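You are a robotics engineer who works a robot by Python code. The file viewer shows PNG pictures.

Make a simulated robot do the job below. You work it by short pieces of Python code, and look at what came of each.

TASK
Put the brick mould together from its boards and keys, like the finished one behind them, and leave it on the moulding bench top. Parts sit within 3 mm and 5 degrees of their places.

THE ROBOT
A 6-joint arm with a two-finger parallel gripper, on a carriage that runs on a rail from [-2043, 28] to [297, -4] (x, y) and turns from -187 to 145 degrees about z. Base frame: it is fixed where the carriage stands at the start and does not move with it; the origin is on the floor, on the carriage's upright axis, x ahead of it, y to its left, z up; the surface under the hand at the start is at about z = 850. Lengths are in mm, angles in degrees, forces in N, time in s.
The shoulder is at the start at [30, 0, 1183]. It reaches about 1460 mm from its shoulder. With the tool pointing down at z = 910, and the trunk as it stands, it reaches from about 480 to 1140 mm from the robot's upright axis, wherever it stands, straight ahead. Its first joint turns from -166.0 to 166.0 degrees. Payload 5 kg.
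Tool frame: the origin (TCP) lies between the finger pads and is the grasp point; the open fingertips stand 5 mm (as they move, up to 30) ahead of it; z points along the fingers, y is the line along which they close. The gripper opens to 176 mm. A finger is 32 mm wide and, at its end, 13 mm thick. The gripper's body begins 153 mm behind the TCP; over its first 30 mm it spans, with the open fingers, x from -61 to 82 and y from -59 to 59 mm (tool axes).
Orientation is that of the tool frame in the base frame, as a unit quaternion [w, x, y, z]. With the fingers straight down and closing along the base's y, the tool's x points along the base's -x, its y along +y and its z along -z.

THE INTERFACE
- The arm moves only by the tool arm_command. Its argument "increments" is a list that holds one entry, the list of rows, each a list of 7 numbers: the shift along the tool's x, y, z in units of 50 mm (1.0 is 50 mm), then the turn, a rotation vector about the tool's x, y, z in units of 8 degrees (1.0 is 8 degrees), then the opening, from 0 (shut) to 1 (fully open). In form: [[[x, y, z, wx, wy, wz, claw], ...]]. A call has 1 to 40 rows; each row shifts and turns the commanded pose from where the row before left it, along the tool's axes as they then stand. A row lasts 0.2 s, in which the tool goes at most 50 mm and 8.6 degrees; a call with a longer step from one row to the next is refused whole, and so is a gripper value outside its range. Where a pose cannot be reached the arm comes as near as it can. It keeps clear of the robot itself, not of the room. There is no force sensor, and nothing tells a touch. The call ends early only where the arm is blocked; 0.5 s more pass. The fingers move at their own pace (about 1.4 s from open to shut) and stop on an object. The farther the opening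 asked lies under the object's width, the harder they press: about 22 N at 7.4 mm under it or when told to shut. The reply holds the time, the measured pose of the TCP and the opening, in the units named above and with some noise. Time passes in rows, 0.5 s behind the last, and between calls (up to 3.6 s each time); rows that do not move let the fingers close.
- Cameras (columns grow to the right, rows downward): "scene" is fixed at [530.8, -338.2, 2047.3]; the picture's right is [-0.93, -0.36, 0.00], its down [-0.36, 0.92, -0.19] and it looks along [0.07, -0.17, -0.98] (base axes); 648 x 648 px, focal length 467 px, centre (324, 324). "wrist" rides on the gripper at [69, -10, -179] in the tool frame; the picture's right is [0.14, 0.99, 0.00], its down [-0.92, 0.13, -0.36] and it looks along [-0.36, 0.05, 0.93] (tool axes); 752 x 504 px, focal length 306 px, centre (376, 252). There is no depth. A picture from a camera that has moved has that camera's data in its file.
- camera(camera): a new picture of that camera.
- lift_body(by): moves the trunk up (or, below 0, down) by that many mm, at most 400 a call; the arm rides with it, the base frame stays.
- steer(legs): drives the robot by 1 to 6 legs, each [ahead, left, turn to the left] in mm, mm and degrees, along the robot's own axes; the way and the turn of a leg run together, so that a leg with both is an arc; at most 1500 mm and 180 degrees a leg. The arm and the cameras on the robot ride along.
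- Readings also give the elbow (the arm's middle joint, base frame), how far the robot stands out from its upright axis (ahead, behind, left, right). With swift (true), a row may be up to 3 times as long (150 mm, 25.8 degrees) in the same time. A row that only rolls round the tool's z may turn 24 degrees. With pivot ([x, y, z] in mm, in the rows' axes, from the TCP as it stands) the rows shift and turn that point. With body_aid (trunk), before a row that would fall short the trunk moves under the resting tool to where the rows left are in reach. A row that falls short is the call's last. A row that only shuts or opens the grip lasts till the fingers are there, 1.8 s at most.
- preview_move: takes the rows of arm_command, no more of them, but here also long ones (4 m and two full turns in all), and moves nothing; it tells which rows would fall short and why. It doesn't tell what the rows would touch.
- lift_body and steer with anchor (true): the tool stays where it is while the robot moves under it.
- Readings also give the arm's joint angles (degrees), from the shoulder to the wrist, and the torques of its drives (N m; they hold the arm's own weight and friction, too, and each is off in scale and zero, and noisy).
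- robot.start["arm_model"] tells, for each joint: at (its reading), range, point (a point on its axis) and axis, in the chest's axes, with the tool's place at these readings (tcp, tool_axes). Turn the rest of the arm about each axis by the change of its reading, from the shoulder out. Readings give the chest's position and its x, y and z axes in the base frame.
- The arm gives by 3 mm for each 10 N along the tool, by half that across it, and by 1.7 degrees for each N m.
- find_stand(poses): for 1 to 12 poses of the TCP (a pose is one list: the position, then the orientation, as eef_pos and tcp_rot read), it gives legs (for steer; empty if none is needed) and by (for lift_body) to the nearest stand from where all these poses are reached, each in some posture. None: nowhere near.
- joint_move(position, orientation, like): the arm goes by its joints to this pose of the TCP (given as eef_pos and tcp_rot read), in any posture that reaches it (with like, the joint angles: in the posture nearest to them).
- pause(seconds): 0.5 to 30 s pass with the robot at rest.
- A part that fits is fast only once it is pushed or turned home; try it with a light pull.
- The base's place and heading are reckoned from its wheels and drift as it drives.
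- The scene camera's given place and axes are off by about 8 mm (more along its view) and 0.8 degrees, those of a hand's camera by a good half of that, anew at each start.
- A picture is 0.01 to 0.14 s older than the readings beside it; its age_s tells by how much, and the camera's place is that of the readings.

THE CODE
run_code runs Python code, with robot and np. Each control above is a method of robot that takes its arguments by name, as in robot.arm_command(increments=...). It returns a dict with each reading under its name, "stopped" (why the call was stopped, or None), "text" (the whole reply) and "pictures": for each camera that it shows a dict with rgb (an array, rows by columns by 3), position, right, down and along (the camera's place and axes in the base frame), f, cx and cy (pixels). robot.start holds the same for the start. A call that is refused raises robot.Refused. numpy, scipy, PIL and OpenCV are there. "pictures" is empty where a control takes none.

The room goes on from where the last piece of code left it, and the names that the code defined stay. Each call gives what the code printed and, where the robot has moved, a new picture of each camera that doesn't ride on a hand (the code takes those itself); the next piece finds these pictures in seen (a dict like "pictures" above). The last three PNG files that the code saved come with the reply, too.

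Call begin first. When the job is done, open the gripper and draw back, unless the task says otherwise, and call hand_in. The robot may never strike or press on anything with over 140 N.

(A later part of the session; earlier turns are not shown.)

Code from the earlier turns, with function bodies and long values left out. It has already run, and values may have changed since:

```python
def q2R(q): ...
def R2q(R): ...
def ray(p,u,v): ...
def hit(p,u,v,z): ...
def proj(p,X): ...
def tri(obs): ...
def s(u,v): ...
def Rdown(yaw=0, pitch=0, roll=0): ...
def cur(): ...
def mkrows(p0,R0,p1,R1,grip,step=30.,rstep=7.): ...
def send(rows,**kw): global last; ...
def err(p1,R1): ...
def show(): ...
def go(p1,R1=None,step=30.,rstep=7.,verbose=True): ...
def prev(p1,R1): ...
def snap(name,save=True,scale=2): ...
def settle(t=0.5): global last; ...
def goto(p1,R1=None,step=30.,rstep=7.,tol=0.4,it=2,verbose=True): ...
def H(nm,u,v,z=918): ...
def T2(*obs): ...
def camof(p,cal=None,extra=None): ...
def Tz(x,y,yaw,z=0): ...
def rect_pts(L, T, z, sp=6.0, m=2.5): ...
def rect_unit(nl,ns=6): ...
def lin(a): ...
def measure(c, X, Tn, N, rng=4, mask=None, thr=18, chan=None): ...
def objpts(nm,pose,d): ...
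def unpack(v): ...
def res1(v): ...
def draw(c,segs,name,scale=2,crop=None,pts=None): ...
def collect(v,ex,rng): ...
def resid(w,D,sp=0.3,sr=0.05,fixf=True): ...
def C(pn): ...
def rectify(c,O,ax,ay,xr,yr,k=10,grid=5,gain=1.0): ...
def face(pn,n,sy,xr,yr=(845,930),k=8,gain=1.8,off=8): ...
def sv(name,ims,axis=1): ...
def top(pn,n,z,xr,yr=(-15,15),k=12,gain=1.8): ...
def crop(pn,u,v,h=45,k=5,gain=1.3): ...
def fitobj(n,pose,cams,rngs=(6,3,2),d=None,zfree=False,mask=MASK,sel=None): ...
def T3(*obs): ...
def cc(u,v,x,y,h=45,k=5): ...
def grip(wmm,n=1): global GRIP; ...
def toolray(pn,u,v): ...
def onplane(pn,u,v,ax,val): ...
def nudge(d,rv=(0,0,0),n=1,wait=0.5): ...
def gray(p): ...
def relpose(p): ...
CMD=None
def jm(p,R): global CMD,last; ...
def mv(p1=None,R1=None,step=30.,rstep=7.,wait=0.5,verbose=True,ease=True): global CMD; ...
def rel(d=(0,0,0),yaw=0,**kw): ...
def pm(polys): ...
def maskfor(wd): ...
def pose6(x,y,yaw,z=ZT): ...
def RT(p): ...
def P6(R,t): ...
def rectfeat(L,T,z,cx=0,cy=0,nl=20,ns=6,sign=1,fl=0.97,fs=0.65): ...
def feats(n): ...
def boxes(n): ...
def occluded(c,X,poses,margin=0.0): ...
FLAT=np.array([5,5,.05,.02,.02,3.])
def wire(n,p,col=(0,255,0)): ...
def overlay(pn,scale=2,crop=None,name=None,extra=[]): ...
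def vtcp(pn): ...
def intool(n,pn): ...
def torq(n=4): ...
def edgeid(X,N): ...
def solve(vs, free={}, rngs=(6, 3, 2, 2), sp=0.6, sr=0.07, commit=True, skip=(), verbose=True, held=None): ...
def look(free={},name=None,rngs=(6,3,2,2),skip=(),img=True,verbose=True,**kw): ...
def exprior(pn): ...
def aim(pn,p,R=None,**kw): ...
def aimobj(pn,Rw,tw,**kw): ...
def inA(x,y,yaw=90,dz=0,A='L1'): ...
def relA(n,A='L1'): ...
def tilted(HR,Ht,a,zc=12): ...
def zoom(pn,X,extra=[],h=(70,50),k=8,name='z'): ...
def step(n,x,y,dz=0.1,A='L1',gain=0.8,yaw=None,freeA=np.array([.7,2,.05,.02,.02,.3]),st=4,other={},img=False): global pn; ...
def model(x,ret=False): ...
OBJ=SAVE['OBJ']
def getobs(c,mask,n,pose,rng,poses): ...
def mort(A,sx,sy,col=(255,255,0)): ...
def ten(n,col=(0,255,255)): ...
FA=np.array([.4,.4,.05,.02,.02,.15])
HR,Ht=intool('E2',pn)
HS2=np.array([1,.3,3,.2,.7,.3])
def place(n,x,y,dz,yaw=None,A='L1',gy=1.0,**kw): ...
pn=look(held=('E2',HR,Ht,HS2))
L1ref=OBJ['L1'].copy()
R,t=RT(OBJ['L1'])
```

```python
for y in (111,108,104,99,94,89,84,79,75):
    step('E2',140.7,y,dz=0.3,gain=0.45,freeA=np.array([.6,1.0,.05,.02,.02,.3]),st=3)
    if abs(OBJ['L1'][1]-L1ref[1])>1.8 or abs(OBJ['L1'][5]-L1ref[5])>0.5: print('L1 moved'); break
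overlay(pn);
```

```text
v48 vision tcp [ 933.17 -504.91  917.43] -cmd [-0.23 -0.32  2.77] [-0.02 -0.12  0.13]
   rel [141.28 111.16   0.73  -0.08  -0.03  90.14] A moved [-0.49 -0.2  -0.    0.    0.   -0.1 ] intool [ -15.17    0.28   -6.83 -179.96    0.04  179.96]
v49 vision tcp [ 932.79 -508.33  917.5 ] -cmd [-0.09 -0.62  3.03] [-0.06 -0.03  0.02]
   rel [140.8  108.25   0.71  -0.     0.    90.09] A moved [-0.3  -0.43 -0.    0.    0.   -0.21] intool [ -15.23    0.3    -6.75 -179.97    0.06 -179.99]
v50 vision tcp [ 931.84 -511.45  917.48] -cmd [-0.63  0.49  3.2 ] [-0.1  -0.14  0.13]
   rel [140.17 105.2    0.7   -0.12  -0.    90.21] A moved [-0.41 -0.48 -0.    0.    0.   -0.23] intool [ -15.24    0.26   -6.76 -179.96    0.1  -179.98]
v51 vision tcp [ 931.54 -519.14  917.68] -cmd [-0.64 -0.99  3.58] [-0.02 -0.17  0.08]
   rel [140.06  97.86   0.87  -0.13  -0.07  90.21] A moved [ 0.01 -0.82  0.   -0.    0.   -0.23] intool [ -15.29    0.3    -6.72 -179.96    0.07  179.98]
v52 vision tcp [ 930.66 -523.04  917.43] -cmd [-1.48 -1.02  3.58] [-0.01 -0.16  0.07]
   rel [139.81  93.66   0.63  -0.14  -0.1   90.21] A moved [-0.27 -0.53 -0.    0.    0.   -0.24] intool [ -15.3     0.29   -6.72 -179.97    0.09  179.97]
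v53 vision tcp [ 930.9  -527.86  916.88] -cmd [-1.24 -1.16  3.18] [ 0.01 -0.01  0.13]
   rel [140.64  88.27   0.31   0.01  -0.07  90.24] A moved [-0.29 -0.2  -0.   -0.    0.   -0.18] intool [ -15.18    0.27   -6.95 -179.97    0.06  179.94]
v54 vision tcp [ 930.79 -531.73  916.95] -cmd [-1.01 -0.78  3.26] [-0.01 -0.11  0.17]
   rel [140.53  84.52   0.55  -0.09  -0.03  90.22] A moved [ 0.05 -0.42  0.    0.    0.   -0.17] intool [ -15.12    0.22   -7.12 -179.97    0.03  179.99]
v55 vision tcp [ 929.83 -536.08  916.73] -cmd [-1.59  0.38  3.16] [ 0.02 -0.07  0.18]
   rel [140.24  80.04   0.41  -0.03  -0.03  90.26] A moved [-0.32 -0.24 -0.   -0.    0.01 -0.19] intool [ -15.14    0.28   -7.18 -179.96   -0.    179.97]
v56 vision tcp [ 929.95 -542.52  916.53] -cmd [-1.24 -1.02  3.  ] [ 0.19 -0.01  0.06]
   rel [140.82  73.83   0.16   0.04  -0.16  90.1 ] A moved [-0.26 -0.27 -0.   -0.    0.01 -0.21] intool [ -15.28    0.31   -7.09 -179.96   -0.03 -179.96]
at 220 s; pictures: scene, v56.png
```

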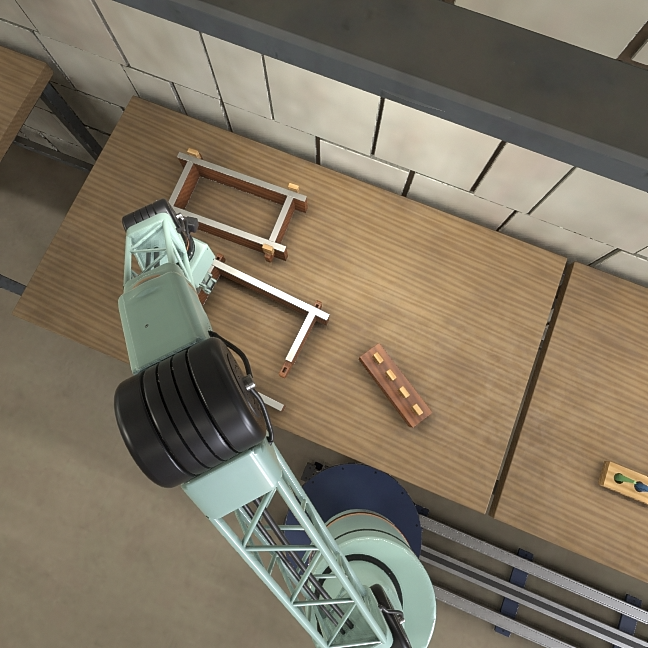

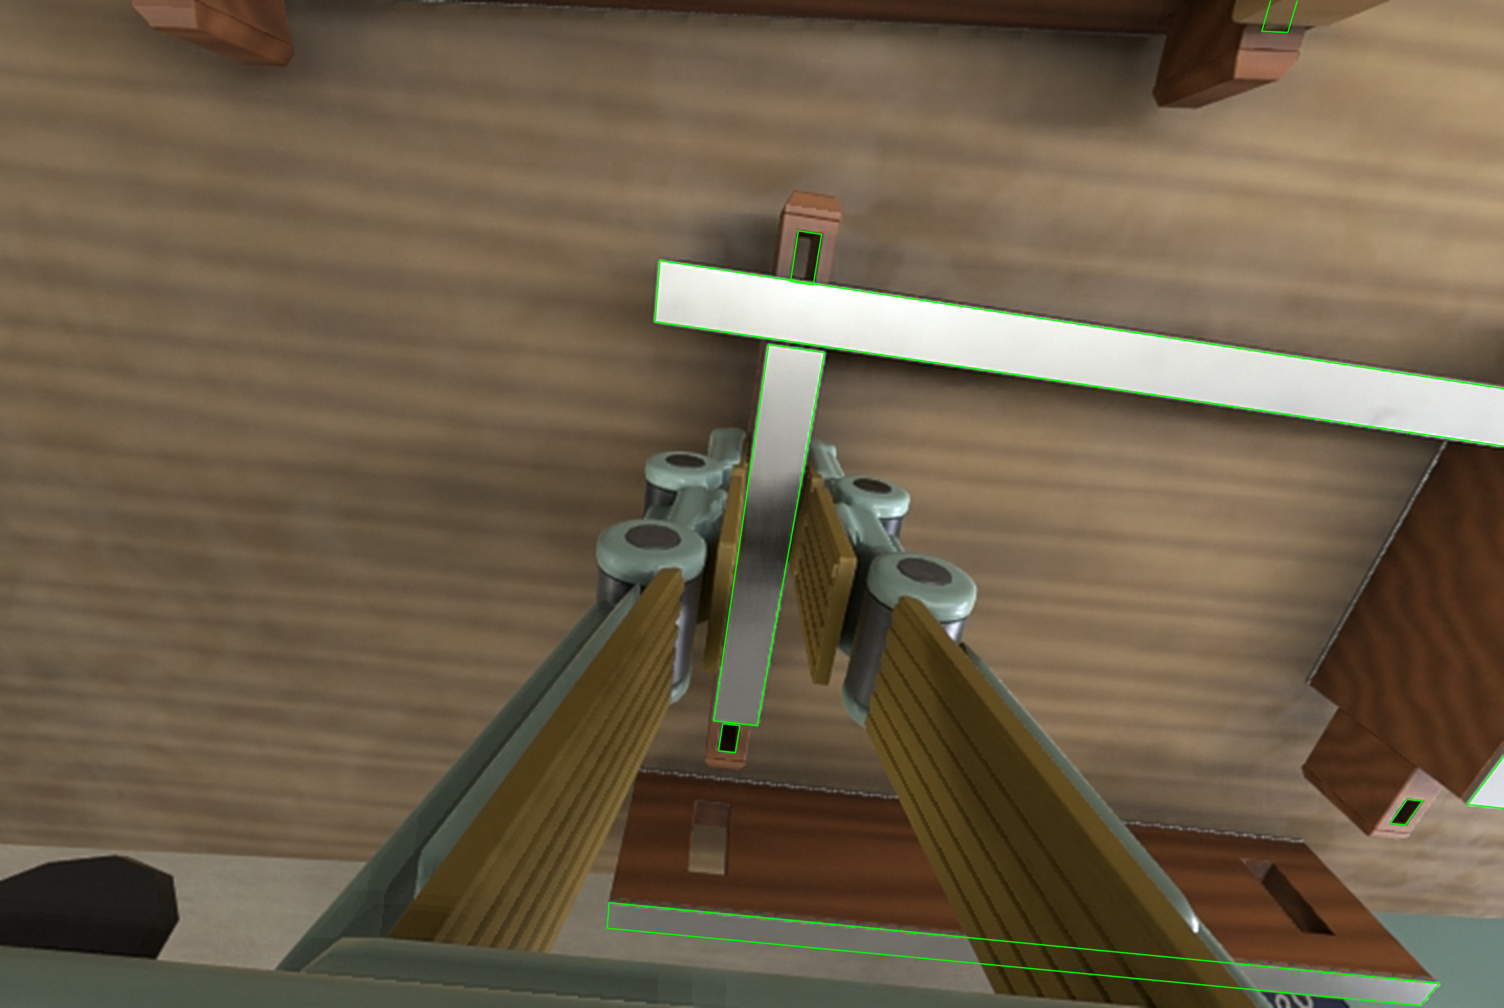

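```python
step('E2',140.7,72.8,dz=0.3,gain=0.3,freeA=np.array([.6,1.0,.05,.02,.02,.3]),st=1)
grip(21); grip(44)
ALL={n:FLAT for n in('L1','L2','E1','E2')}
rel((0,0,100),step=15); va=look(ALL,img=False,verbose=False)
mv([790,-480,1030],Rdown(40)); vb=look(ALL,img=False,verbose=False)
mv([800,-420,1030],Rdown(-4.8)); vc=look(ALL,img=False,verbose=False)
mv([800,-460,1030],Rdown(-94.8)); vd=look(ALL,img=False,verbose=False)
solve([va,vb,vc,vd],ALL)
for n in('E1','E2','L2'): print(n,relA(n))
overlay(vc);overlay(vd);
```

```text
v57 vision tcp [ 930.   -543.3   916.57] -cmd [-1.07 -0.78  3.  ] [ 0.11 -0.04  0.04]
   rel [140.83  73.25   0.23   0.    -0.04  90.11] A moved [-0.16 -0.34 -0.   -0.    0.01 -0.23] intool [ -15.37    0.3    -7.14 -179.96   -0.07 -179.97]
mv [ 931.07 -542.52 1013.57] read-cmd [-1.27  0.12  1.03] [ 0.08 -0.08  0.17] w 44.0
v58 vision tcp [ 929.55 -542.28 1014.84] -cmd [-1.52  0.24  1.26] [ 0.15 -0.09  0.07]
mv [ 790. -480. 1030.] read-cmd [-2.2  0.1  1.3] [-0.   -0.   -0.01] w 44.0
v59 vision tcp [ 788.21 -478.67 1030.74] -cmd [-1.79  1.33  0.74] [-0.15  0.04  0.03]
mv [ 800. -420. 1030.] read-cmd [-1.2 -0.3  0.6] [-0.01 -0.34 -0.13] w 44.0
v60 vision tcp [ 797.53 -418.98 1031.25] -cmd [-2.47  1.02  1.25] [-0.02 -0.3  -0.18]
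mv [ 800. -460. 1030.] read-cmd [-0.4 -0.   0.6] [ 0.23 -0.25  0.1 ] w 44.0
v61 vision tcp [ 798.5  -458.95 1030.42] -cmd [-1.5   1.05  0.42] [ 0.17 -0.21  0.14]
pts/med px {'L1': (408, 0.11), 'L2': (365, 0.11), 'E1': (308, 0.1), 'E2': (224, 0.12), 'M1': (324, 0.11), 'M3': (79, 0.1), 'M2': (99, 0.15), 'M4': (57, 0.16)}
   L1 [ 784.41 -588.87  923.51    0.      0.02   -4.84] d [ 0.07 -0.15 -0.01  0.    0.02 -0.05] sd [0.11 0.08 0.05 0.02 0.02 0.01]
   L2 [ 804.44 -345.97  923.57    0.     -0.     -4.74] d [ 0.05 -0.13  0.02  0.   -0.    0.02] sd [0.12 0.12 0.05 0.02 0.02 0.02]
   E1 [ 649.69 -503.96  923.51   -0.     -0.     85.46] d [ 0.05 -0.06 -0.01 -0.   -0.    0.07] sd [0.09 0.1  0.05 0.02 0.02 0.03]
   E2 [ 930.99 -527.51  923.52   -0.      0.01   85.26] d [ 0.04 -0.04 -0.01 -0.    0.01  0.02] sd [0.09 0.09 0.05 0.02 0.02 0.03]
E1 [-141.4    73.25   -0.05   -0.02   -0.     90.3 ]
E2 [140.89  73.5    0.05  -0.02   0.01  90.1 ]
L2 [ -0.51 243.72   0.05  -0.    -0.02   0.09]
at 234 s; pictures: scene, v60.png, v61.png
```

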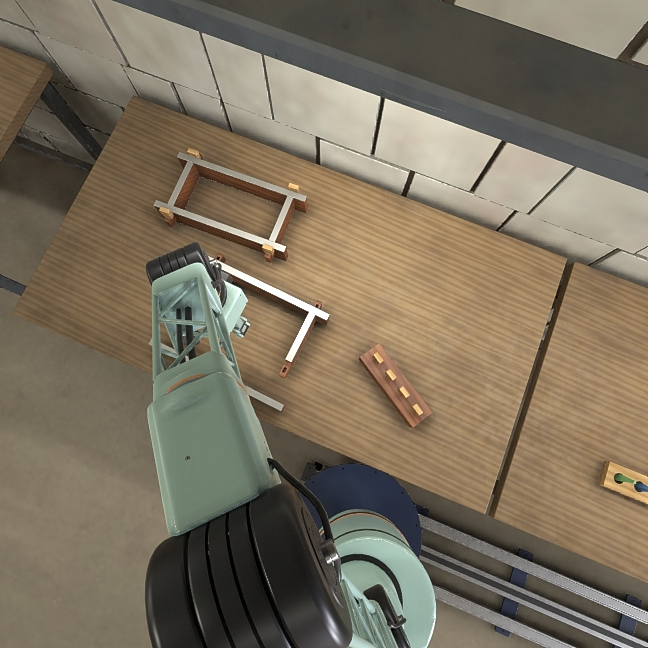

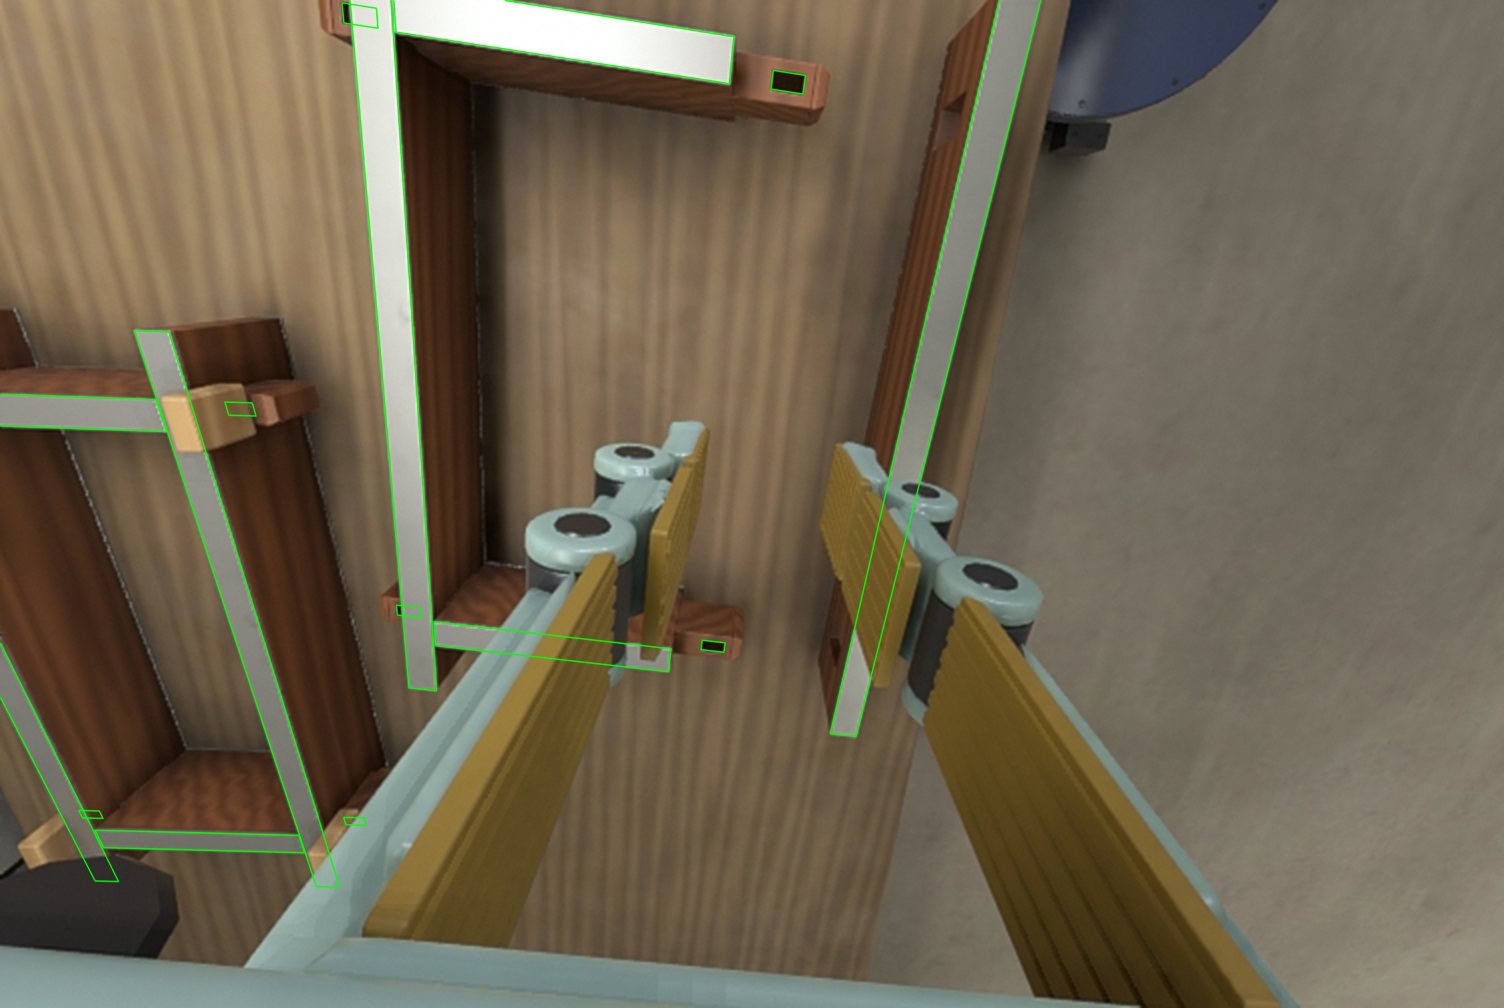

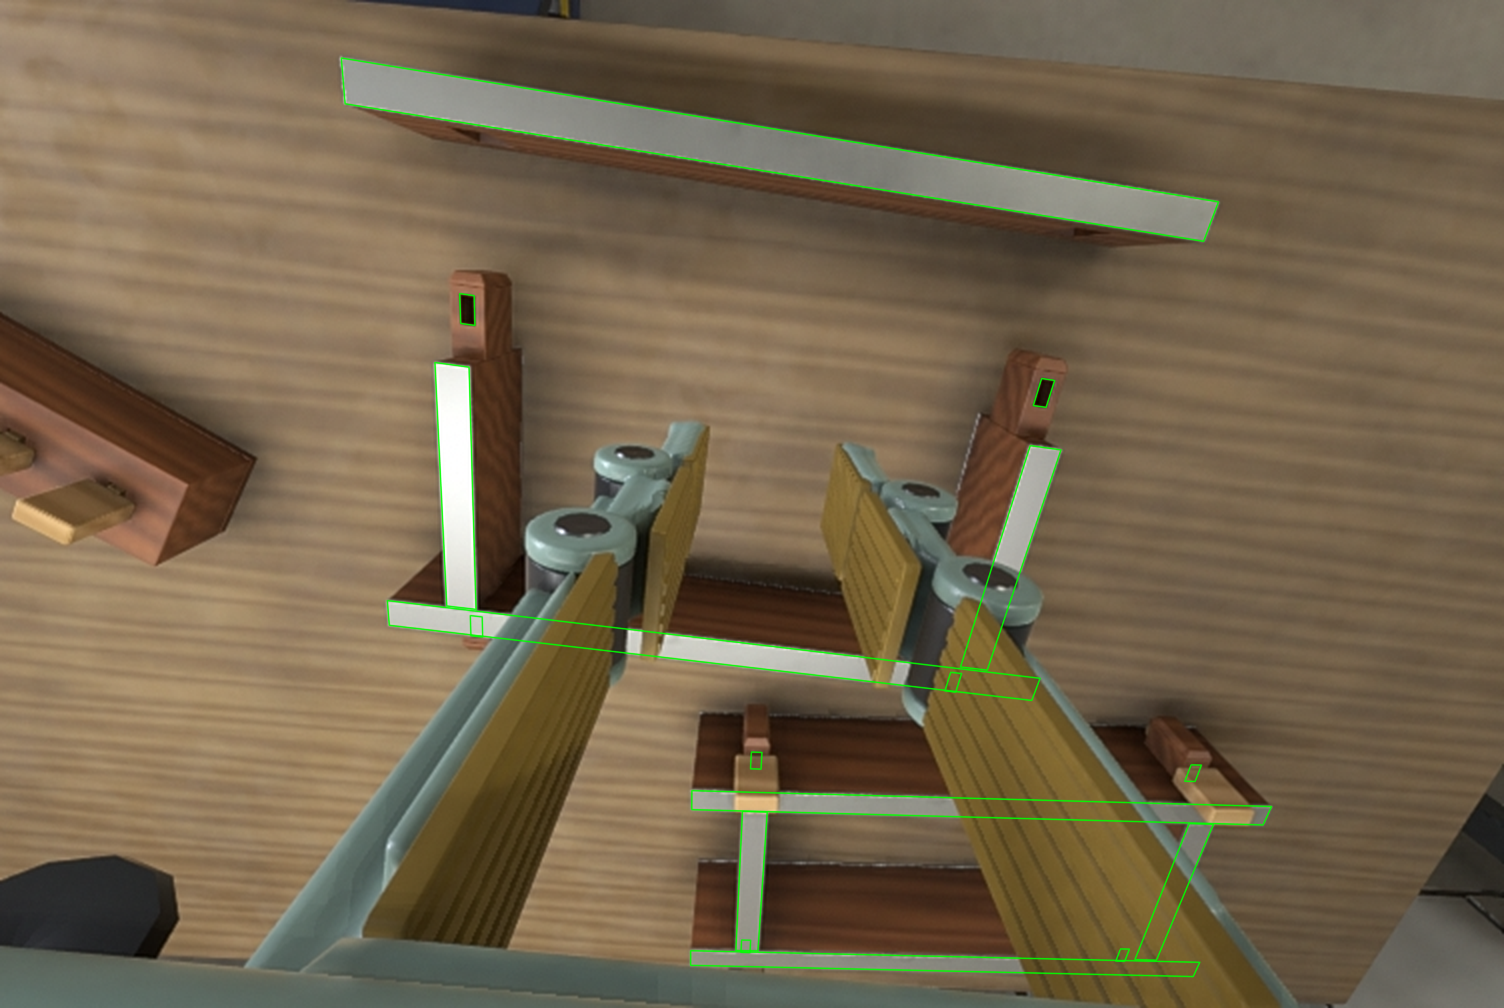

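```python
R,t=RT(OBJ['L2']); g=t-16*R[:,0]
mv([g[0]+1.5,g[1]-1,990],Rdown(OBJ['L2'][5])); pn=look(img=False)
aim(pn,[g[0],g[1],958],step=12); pn=look(img=False)
aim(pn,[g[0],g[1],922],step=10); pn=look(); print(P6(*intool('L2',pn)))
```

```text
mv [ 790.   -345.65  990.  ] read-cmd [-1.8   0.45 -0.9 ] [-0.01 -0.23  0.04] w 44.0
pts/med px {'L1': (109, 0.14), 'L2': (122, 0.12), 'E1': (51, 0.14), 'E2': (36, 0.16), 'M1': (45, 0.11)}
v62 vision tcp [ 787.78 -344.87  989.36] -cmd [-2.22  0.78 -0.64] [ 0.04 -0.24 -0.07]
mv [ 790.72 -345.43  958.64] read-cmd [-0.52  0.33  0.36] [ 0.11 -0.23 -0.18] w 44.0
pts/med px {'L1': (93, 0.23), 'L2': (118, 0.11), 'E1': (29, 0.2), 'E2': (37, 0.16), 'M1': (6, 0.23)}
v63 vision tcp [ 789.09 -344.43  958.81] -cmd [-1.63  1.    0.17] [ 0.02 -0.23 -0.09]
mv [ 790.13 -345.65  921.83] read-cmd [ 1.17 -0.85 -0.53] [ 0.11 -0.23 -0.18] w 44.0
pts/med px {'L1': (38, 0.03), 'L2': (114, 0.09), 'E2': (33, 0.14)}
v64 vision tcp [ 789.67 -346.33  921.07] -cmd [-0.45 -0.68 -0.75] [ 0.07 -0.22 -0.09]
[-14.7    1.6   -2.44 179.92  -0.21 179.91]
at 241 s; pictures: scene, v64.png
```

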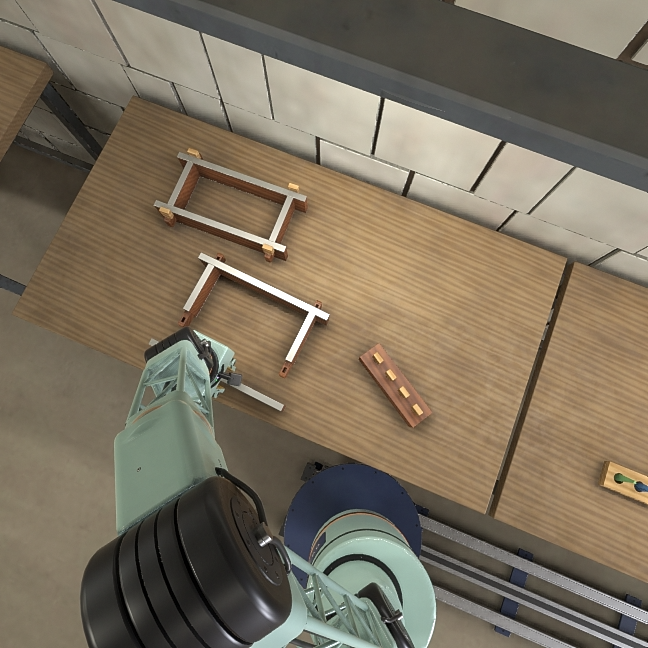

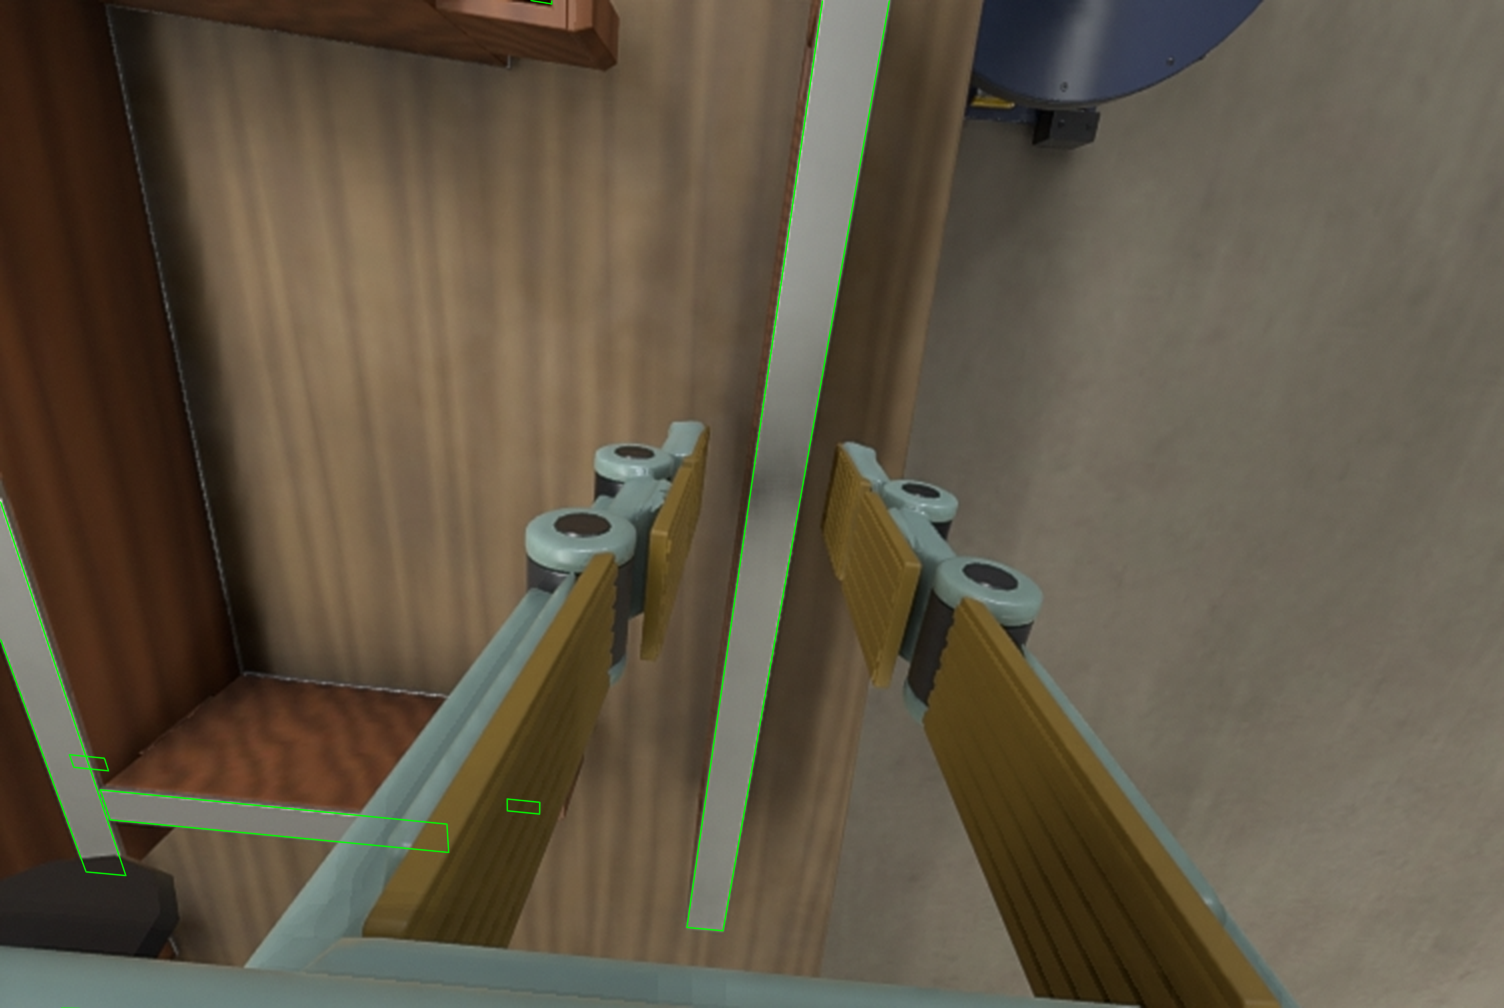

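```python
rel((-3,1.2,1.5)); grip(26); pn=look(img=False); print(P6(*intool('L2',pn)))
grip(0); settle(2.0); show()
pn=look({'L2':np.array([.3,1.5,.05,.3,.02,.5])},img=False); HR,Ht=intool('L2',pn); print(P6(HR,Ht),relA('L2'))
HS=np.array([.1,.2,.1,.1,.05,.2])
rel((0,0,1.5)); pn=look(held=('L2',HR,Ht,HS),img=False); print(relA('L2'))
L1ref=OBJ['L1'].copy(); Eref={n:OBJ[n].copy() for n in('L1','E1','E2')}
FZ=np.array([.05,.05,.05,.02,.02,.02])
step('L2',-0.6,215,dz=1.2,gain=0.6,freeA=FZ,st=6)
step('L2',-0.6,193,dz=0.5,gain=0.6,freeA=FZ,st=5,img=True)
```

```text
mv [ 787.13 -344.45  923.33] read-cmd [0.17 0.85 0.07] [ 0.11 -0.23 -0.18] w 44.0
pts/med px {'L1': (40, 0.12), 'L2': (115, 0.12), 'E1': (7, 0.3), 'E2': (38, 0.21)}
v65 vision tcp [ 786.28 -344.18  923.25] -cmd [-0.85  0.27 -0.08] [ 0.09 -0.24 -0.08]
[-18.25  -0.25  -0.25 179.9   -0.23 179.92]
t 246.6 pos [ 787.3 -343.7  923.4] q [0.002, 0.042, 0.999, 0.0] w 16.0 J [35.5, 25.7, 0.0, 125.9, 0.4, 28.2, -31.2] T [-0.42, -49.15, -0.48, -15.23, -0.19, 0.55, -0.08]
pts/med px {'L1': (41, 0.22), 'L2': (95, 0.09), 'E1': (7, 0.1), 'E2': (42, 0.14)}
   L2 [ 804.59 -345.28  923.54    0.02    0.01   -4.7 ] d [ 0.15  0.7  -0.03  0.01  0.01  0.04] sd [0.23 0.16 0.05 0.29 0.02 0.04]
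v66 vision tcp [ 786.21 -344.13  923.32] -cmd [-0.91  0.32 -0.01] [ 0.08 -0.21 -0.04]
[-18.41   0.39  -0.16 179.92  -0.21 179.91] [ -0.42 244.43   0.02   0.01  -0.01   0.13]
mv [ 787.13 -344.45  924.83] read-cmd [-0.43 -0.75 -0.73] [-0.12 -0.11  0.04] w 16.0
pts/med px {'L1': (40, 0.04), 'L2': (95, 0.09), 'E1': (8, 0.11), 'E2': (40, 0.11)}
   L2 [ 804.69 -345.2   924.27    0.04    0.15   -4.7 ] d [ 0.09  0.08  0.72  0.02  0.14 -0.  ] sd [0.17 0.15 0.2  0.11 0.05 0.04]
v67 vision tcp [ 786.29 -344.04  924.03] -cmd [-0.84  0.41 -0.8 ] [ 0.11 -0.1  -0.06]
[ -0.33 244.52   0.75   0.03   0.13   0.13]
v68 vision tcp [ 782.83 -372.    924.21] -cmd [-1.65  1.85 -0.89] [ 0.1  -0.07 -0.14]
   rel [ -1.45 216.36   0.87   0.03   0.19   0.05] A moved [-0.   -0.03  0.05 -0.   -0.03 -0.01] intool [-18.43   0.38  -0.21 179.92  -0.24 179.91]
v69 vision tcp [ 782.22 -396.19  926.4 ] -cmd [-0.79  0.98  1.52] [ 0.05 -0.08 -0.12]
   rel [ -0.02 192.23   3.09  -0.03   0.17   0.06] A moved [-0.   -0.05  0.03  0.   -0.03 -0.01] intool [-18.43   0.39  -0.2  179.92  -0.24 179.92]
at 251 s; pictures: scene, v69.png
```

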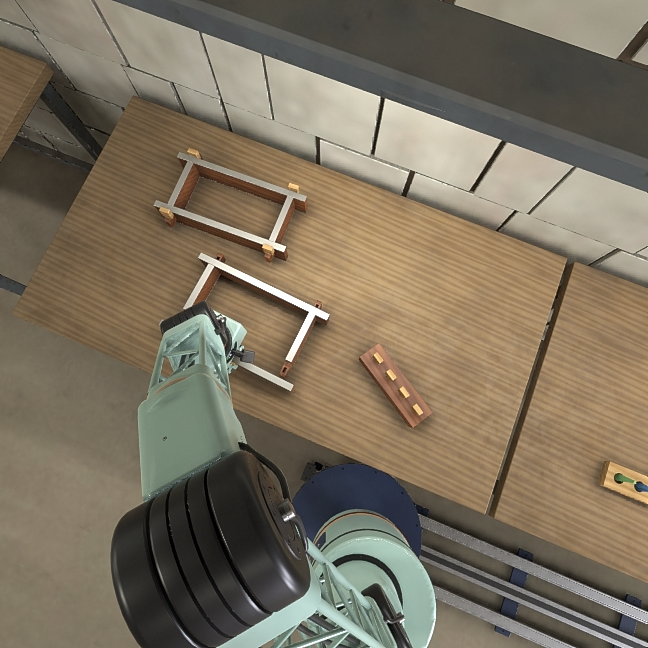

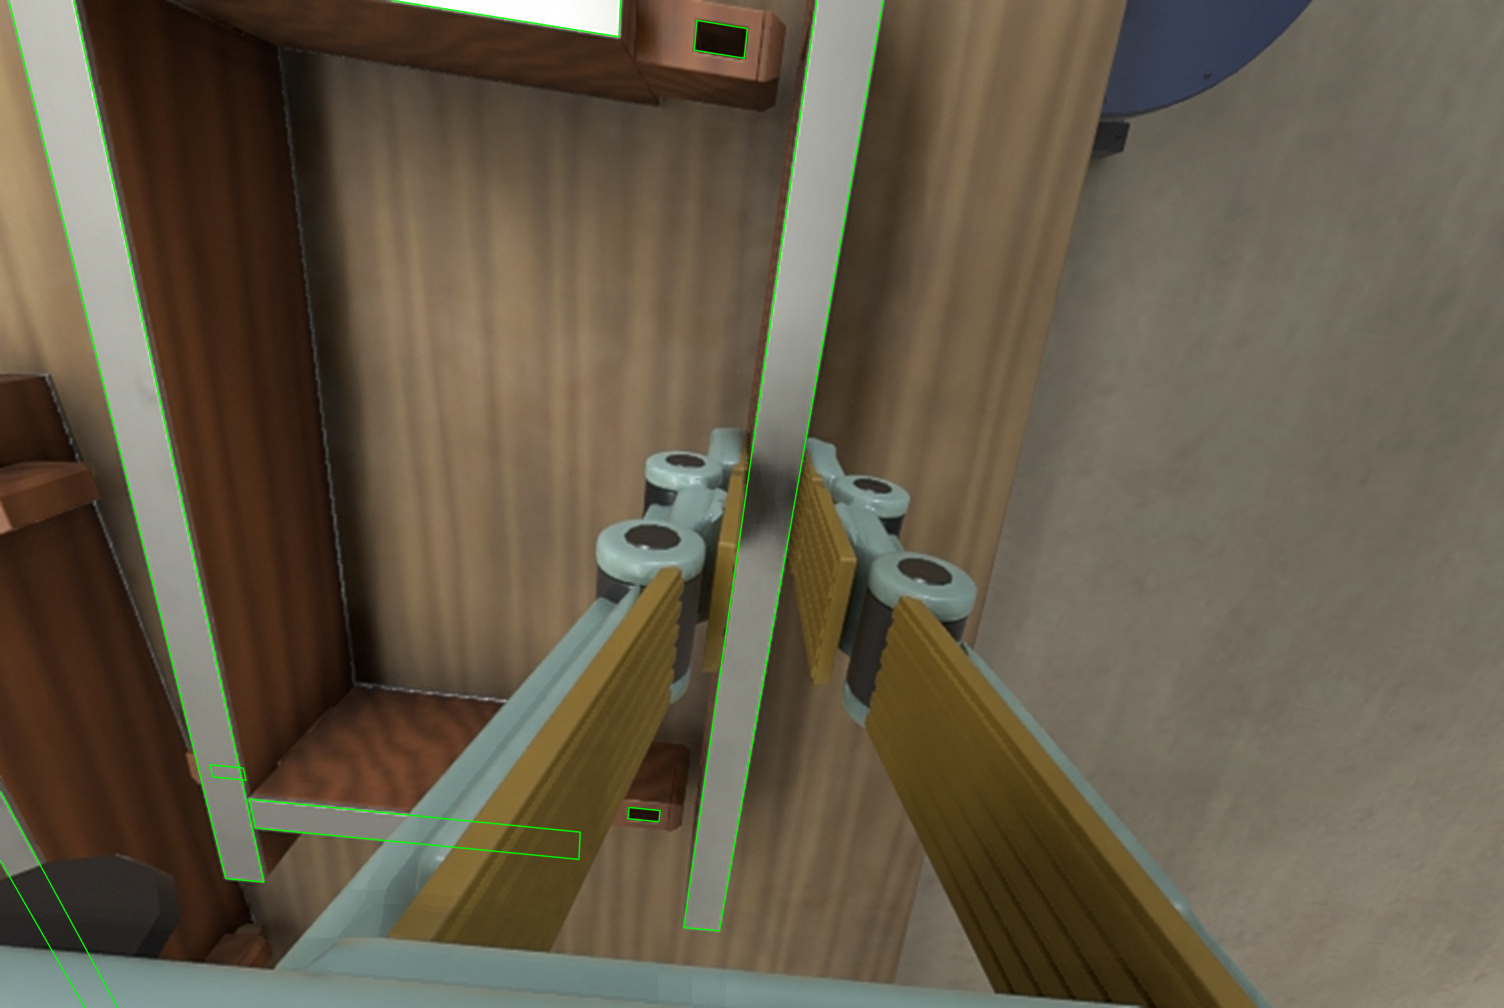

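```python
step('L2',-0.6,191,dz=-0.1,gain=0.85,freeA=FZ,st=2)
step('L2',-0.6,188.5,dz=0.0,gain=0.5,freeA=FZ,st=2)
R,t=RT(OBJ['L2']); zoom(pn,R@[-130.6,-15,-17]+t,mort('L2',-1,-1)+ten('E1'),h=(70,35),name='z1'); zoom(pn,R@[140.6,-15,-17]+t,mort('L2',1,-1)+ten('E2'),h=(70,35),name='z2')
```

```text
v70 vision tcp [ 781.91 -398.1   924.31] -cmd [-0.51  0.26  2.14] [ 0.06 -0.06 -0.14]
   rel [ -0.16 190.31   0.99  -0.02   0.19   0.03] A moved [-0.   -0.07  0.03  0.   -0.02 -0.01] intool [-18.43   0.38  -0.21 179.92  -0.24 179.92]
v71 vision tcp [ 780.68 -400.77  923.32] -cmd [-1.36 -0.62  1.65] [ 0.08 -0.16 -0.11]
   rel [ -1.14 187.45   0.06   0.02   0.08   0.07] A moved [-0.   -0.07  0.02  0.   -0.03 -0.  ] intool [-18.45   0.26  -0.23 179.93  -0.23 179.92]
at 254 s; pictures: scene, z1.png, z2.png
```

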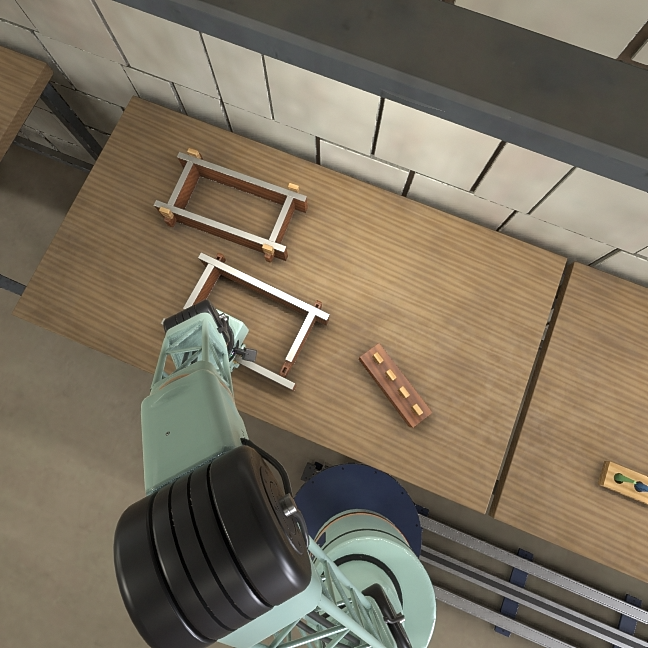

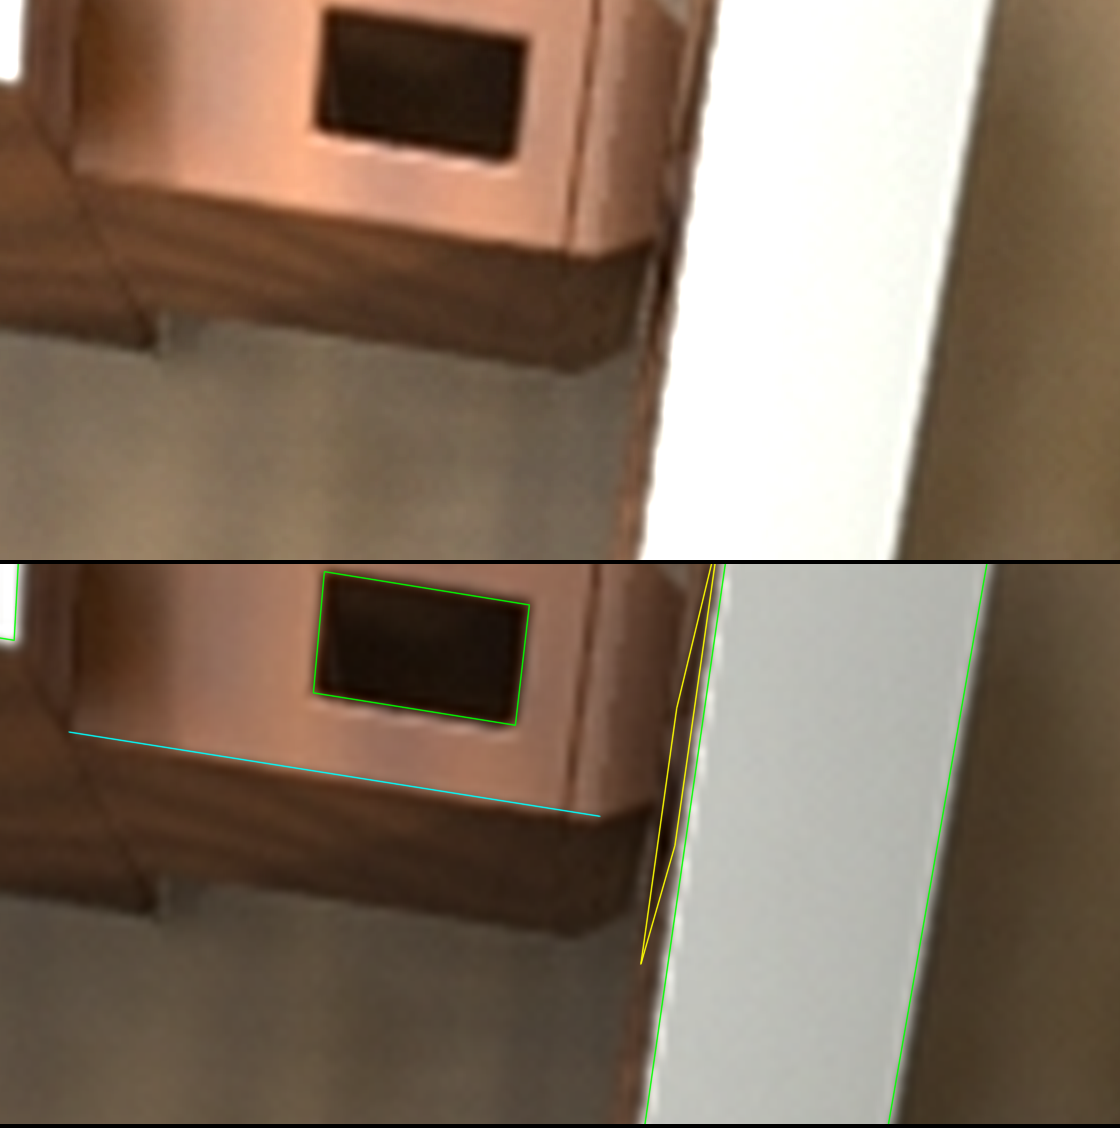

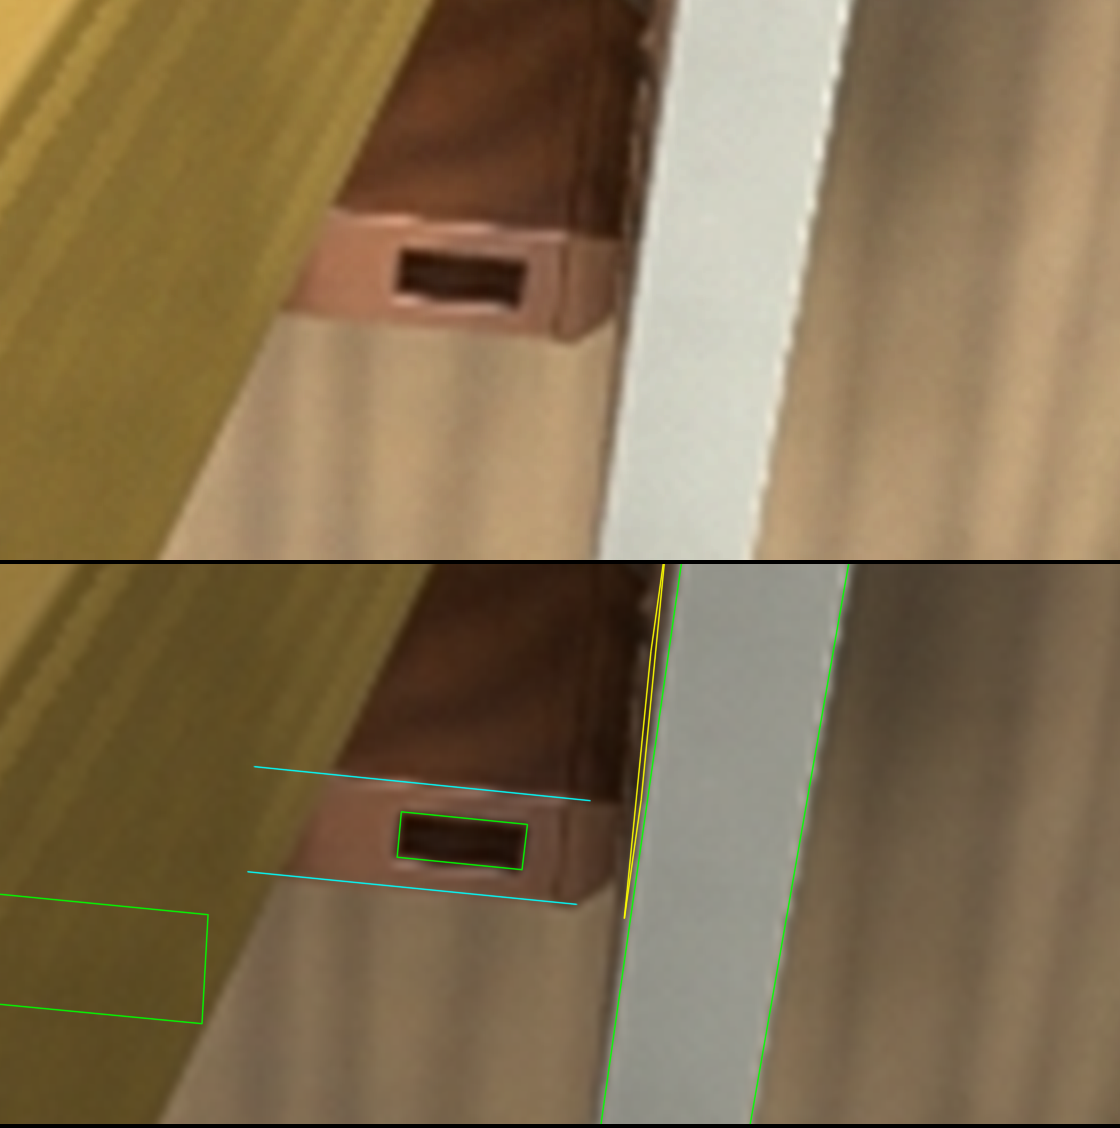

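```python
FE=np.array([.4,.6,.05,.02,.02,.3])
for y in (185,182,179,175,170):
    step('L2',-0.6,y,dz=0.3,gain=0.4,freeA=FZ,st=2,other={'E1':FE,'E2':FE})
    off=vtcp(pn)[0]-CMD[0]; print('      E1',relA('E1'),'E2',relA('E2'),'read-vision',cur()[0]-vtcp(pn)[0])
    if off[1]>3: print('frame is being pushed'); break
overlay(pn);
```

```text
v72 vision tcp [ 781.29 -401.9   923.52] -cmd [-0.76  0.7   1.75] [ 0.04 -0.12 -0.13]
   rel [ -0.43 186.35   0.24  -0.02   0.12   0.04] A moved [ 0.   -0.07  0.01  0.   -0.02  0.  ] intool [-18.44   0.25  -0.21 179.93  -0.23 179.92]
      E1 [-141.49   73.52    0.01    0.      0.     90.25] E2 [140.97  73.75  -0.02   0.    -0.    90.1 ] read-vision [ 0.31 -0.5   0.28]
v73 vision tcp [ 781.42 -406.14  923.85] -cmd [-0.2   0.79  2.05] [ 0.14 -0.09 -0.15]
   rel [  0.08 182.01   0.56   0.08   0.14  -0.01] A moved [ 0.   -0.06  0.    0.   -0.02  0.  ] intool [-18.45   0.13  -0.21 179.93  -0.22 179.95]
      E1 [-141.44   73.69    0.02    0.      0.     90.01] E2 [140.93  73.81  -0.01   0.     0.    90.08] read-vision [ 0.68 -0.26 -0.45]
v74 vision tcp [ 781.08 -409.82  923.93] -cmd [-0.01  0.08  2.23] [ 0.01 -0.06 -0.15]
   rel [  0.06 178.2    0.61  -0.05   0.18   0.01] A moved [ 0.01 -0.05  0.    0.   -0.02  0.01] intool [-18.45   0.03  -0.19 179.93  -0.23 179.92]
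      E1 [-141.34   73.87    0.01    0.      0.     89.91] E2 [140.99  73.76   0.    -0.    -0.    90.03] read-vision [ 0.72 -1.38  0.07]
v75 vision tcp [ 780.67 -412.41  923.82] -cmd [0.11 0.66 2.25] [ 0.02 -0.1  -0.17]
   rel [ -0.12 175.53   0.5   -0.04   0.15  -0.03] A moved [ 0.01 -0.04  0.    0.   -0.02  0.02] intool [-18.44  -0.01  -0.18 179.93  -0.24 179.93]
      E1 [-141.33   73.7     0.01    0.      0.     89.88] E2 [140.93  73.72  -0.     0.     0.    90.07] read-vision [ 1.13 -2.19 -0.12]
v76 vision tcp [ 779.22 -417.34  924.01] -cmd [-0.68  1.22  2.52] [ 0.08 -0.12 -0.14]
   rel [ -1.15 170.4    0.68   0.01   0.14  -0.01] A moved [ 0.02 -0.03  0.01  0.   -0.03  0.02] intool [-18.44  -0.09  -0.16 179.93  -0.25 179.93]
      E1 [-141.59   73.79    0.03    0.01    0.     90.16] E2 [140.59  73.6   -0.03   0.01   0.    90.4 ] read-vision [ 0.88 -1.46 -0.01]
at 260 s; pictures: scene, v76.png
```

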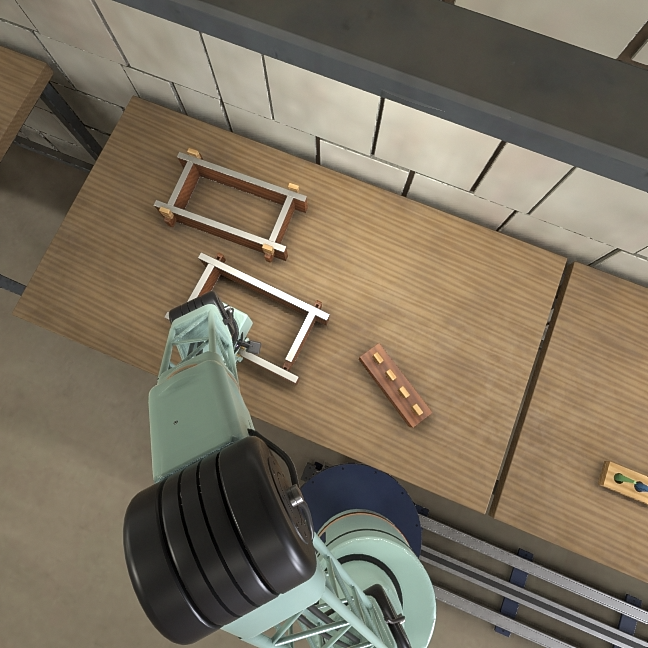

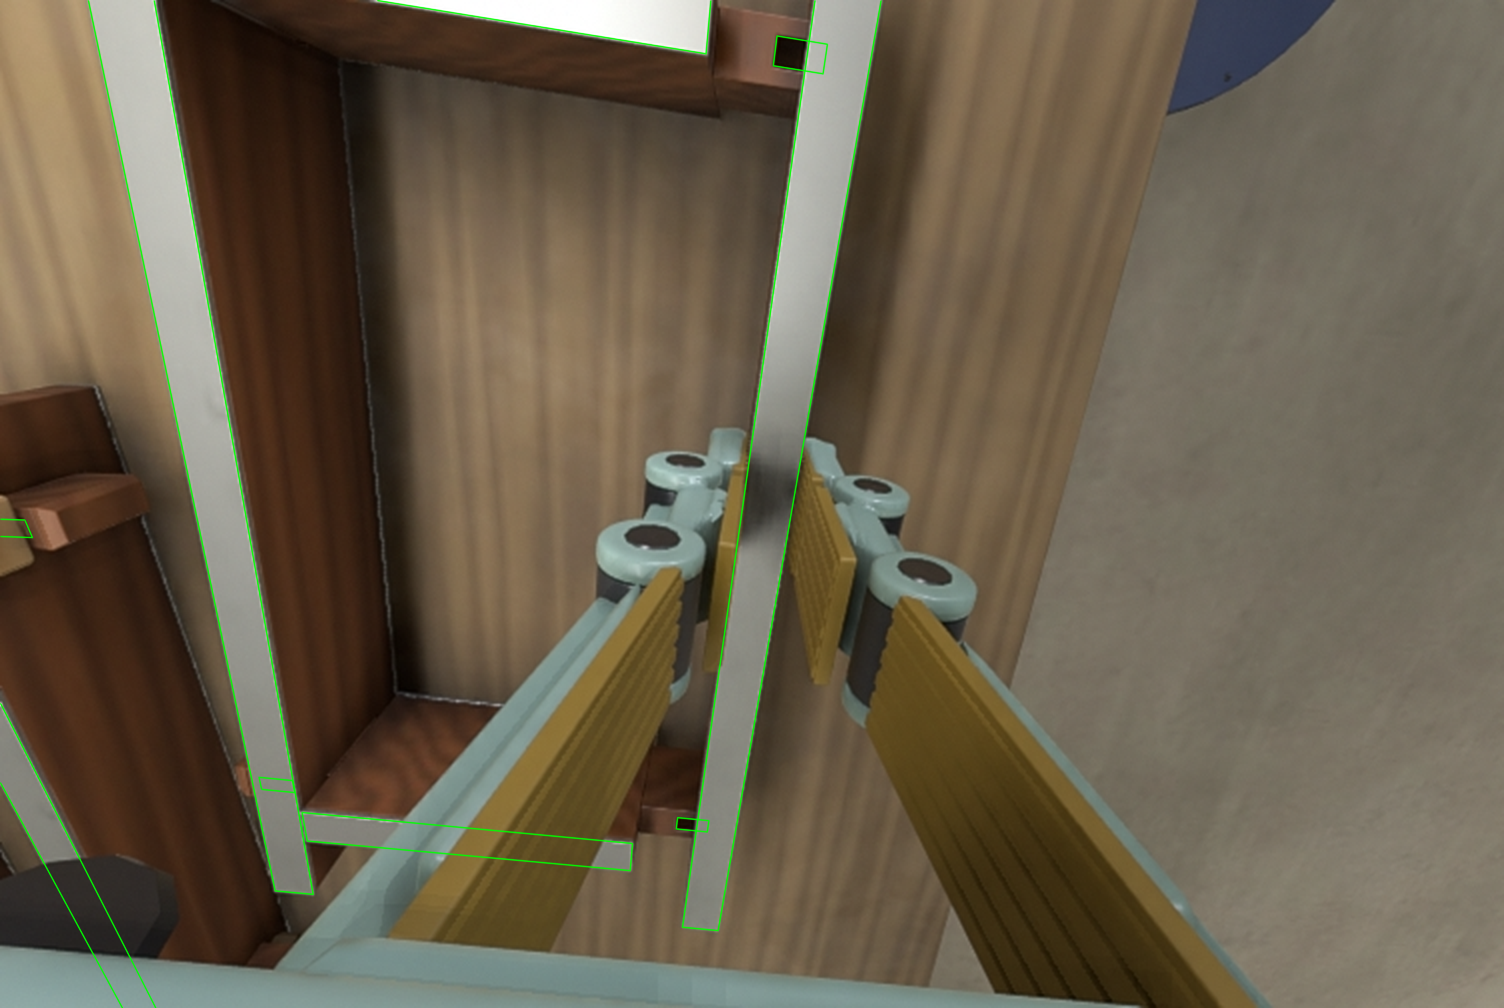

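```python
rel((0,0,0.6),verbose=False)
for y in (165,160,155,151,148):
    step('L2',-0.5,y,dz=relA('L2')[2],gain=0.3,freeA=FZ,st=2.5,other={'E1':FE,'E2':FE})
    off=vtcp(pn)[0]-CMD[0]; print('      E1',relA('E1'),'E2',relA('E2'),'read-vision',cur()[0]-vtcp(pn)[0])
    if off[1]>3.5: print('frame is being pushed'); break
overlay(pn); show()
```

```text
v77 vision tcp [ 778.31 -423.12  924.03] -cmd [-1.33  0.84  1.94] [ 0.07 -0.09 -0.14]
   rel [ -1.57 164.58   0.69   0.01   0.17   0.01] A moved [ 0.02 -0.02  0.01  0.   -0.03  0.02] intool [-18.44  -0.07  -0.17 179.93  -0.24 179.92]
      E1 [-141.72   73.76    0.02    0.01    0.     90.47] E2 [140.38  73.47  -0.03   0.01   0.    90.63] read-vision [ 0.69 -0.68 -0.23]
v78 vision tcp [ 778.64 -428.42  923.97] -cmd [-0.94  0.13  1.89] [ 0.11 -0.07 -0.13]
   rel [ -0.77 159.33   0.66   0.04   0.16   0.02] A moved [ 0.02 -0.01  0.    0.   -0.02  0.02] intool [-18.46  -0.06  -0.19 179.93  -0.22 179.91]
      E1 [-141.65   73.78    0.02    0.      0.     90.37] E2 [140.39  73.23   0.     0.     0.    90.48] read-vision [-0.84 -1.38 -0.67]
v79 vision tcp [ 778.85 -432.73  923.91] -cmd [-0.44  0.14  1.83] [ 0.02 -0.13 -0.13]
   rel [ -0.21 155.05   0.6   -0.04   0.11   0.  ] A moved [ 0.02  0.01 -0.01  0.   -0.02  0.03] intool [-18.44  -0.05  -0.16 179.93  -0.24 179.93]
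      E1 [-141.56   73.84    0.03    0.     -0.     89.99] E2 [140.54  73.52   0.02   0.    -0.    90.25] read-vision [1.05 0.23 0.49]
v80 vision tcp [ 778.25 -436.35  924.14] -cmd [-0.62  0.55  2.06] [ 0.12 -0.15 -0.13]
   rel [ -0.51 151.35   0.82   0.06   0.12   0.  ] A moved [ 0.02  0.02 -0.01  0.   -0.02  0.02] intool [-18.43  -0.07  -0.15 179.93  -0.25 179.93]
      E1 [-141.54   73.8     0.03    0.      0.     89.91] E2 [140.7   73.62   0.01   0.    -0.    90.13] read-vision [ 0.05 -0.65  0.16]
v81 vision tcp [ 778.89 -439.74  924.08] -cmd [0.3  0.5  1.99] [ 0.25 -0.06 -0.15]
   rel [  0.45 147.98   0.79   0.19   0.17  -0.02] A moved [ 0.01  0.05 -0.02  0.   -0.02  0.02] intool [-18.47  -0.09  -0.2  179.93  -0.2  179.94]
      E1 [-141.18   73.89    0.04    0.      0.     89.93] E2 [140.99  73.57   0.02   0.     0.    90.13] read-vision [ 0.41 -1.96 -0.08]
t 267.5 pos [ 779.3 -441.7  924. ] q [0.001, 0.042, 0.999, 0.001] w 16.0 J [43.0, 28.8, 0.0, 118.9, 0.5, 32.3, -38.7] T [1.26, -52.39, -0.14, -16.94, -0.37, -0.5, 0.01]
at 268 s; pictures: scene, v81.png
```

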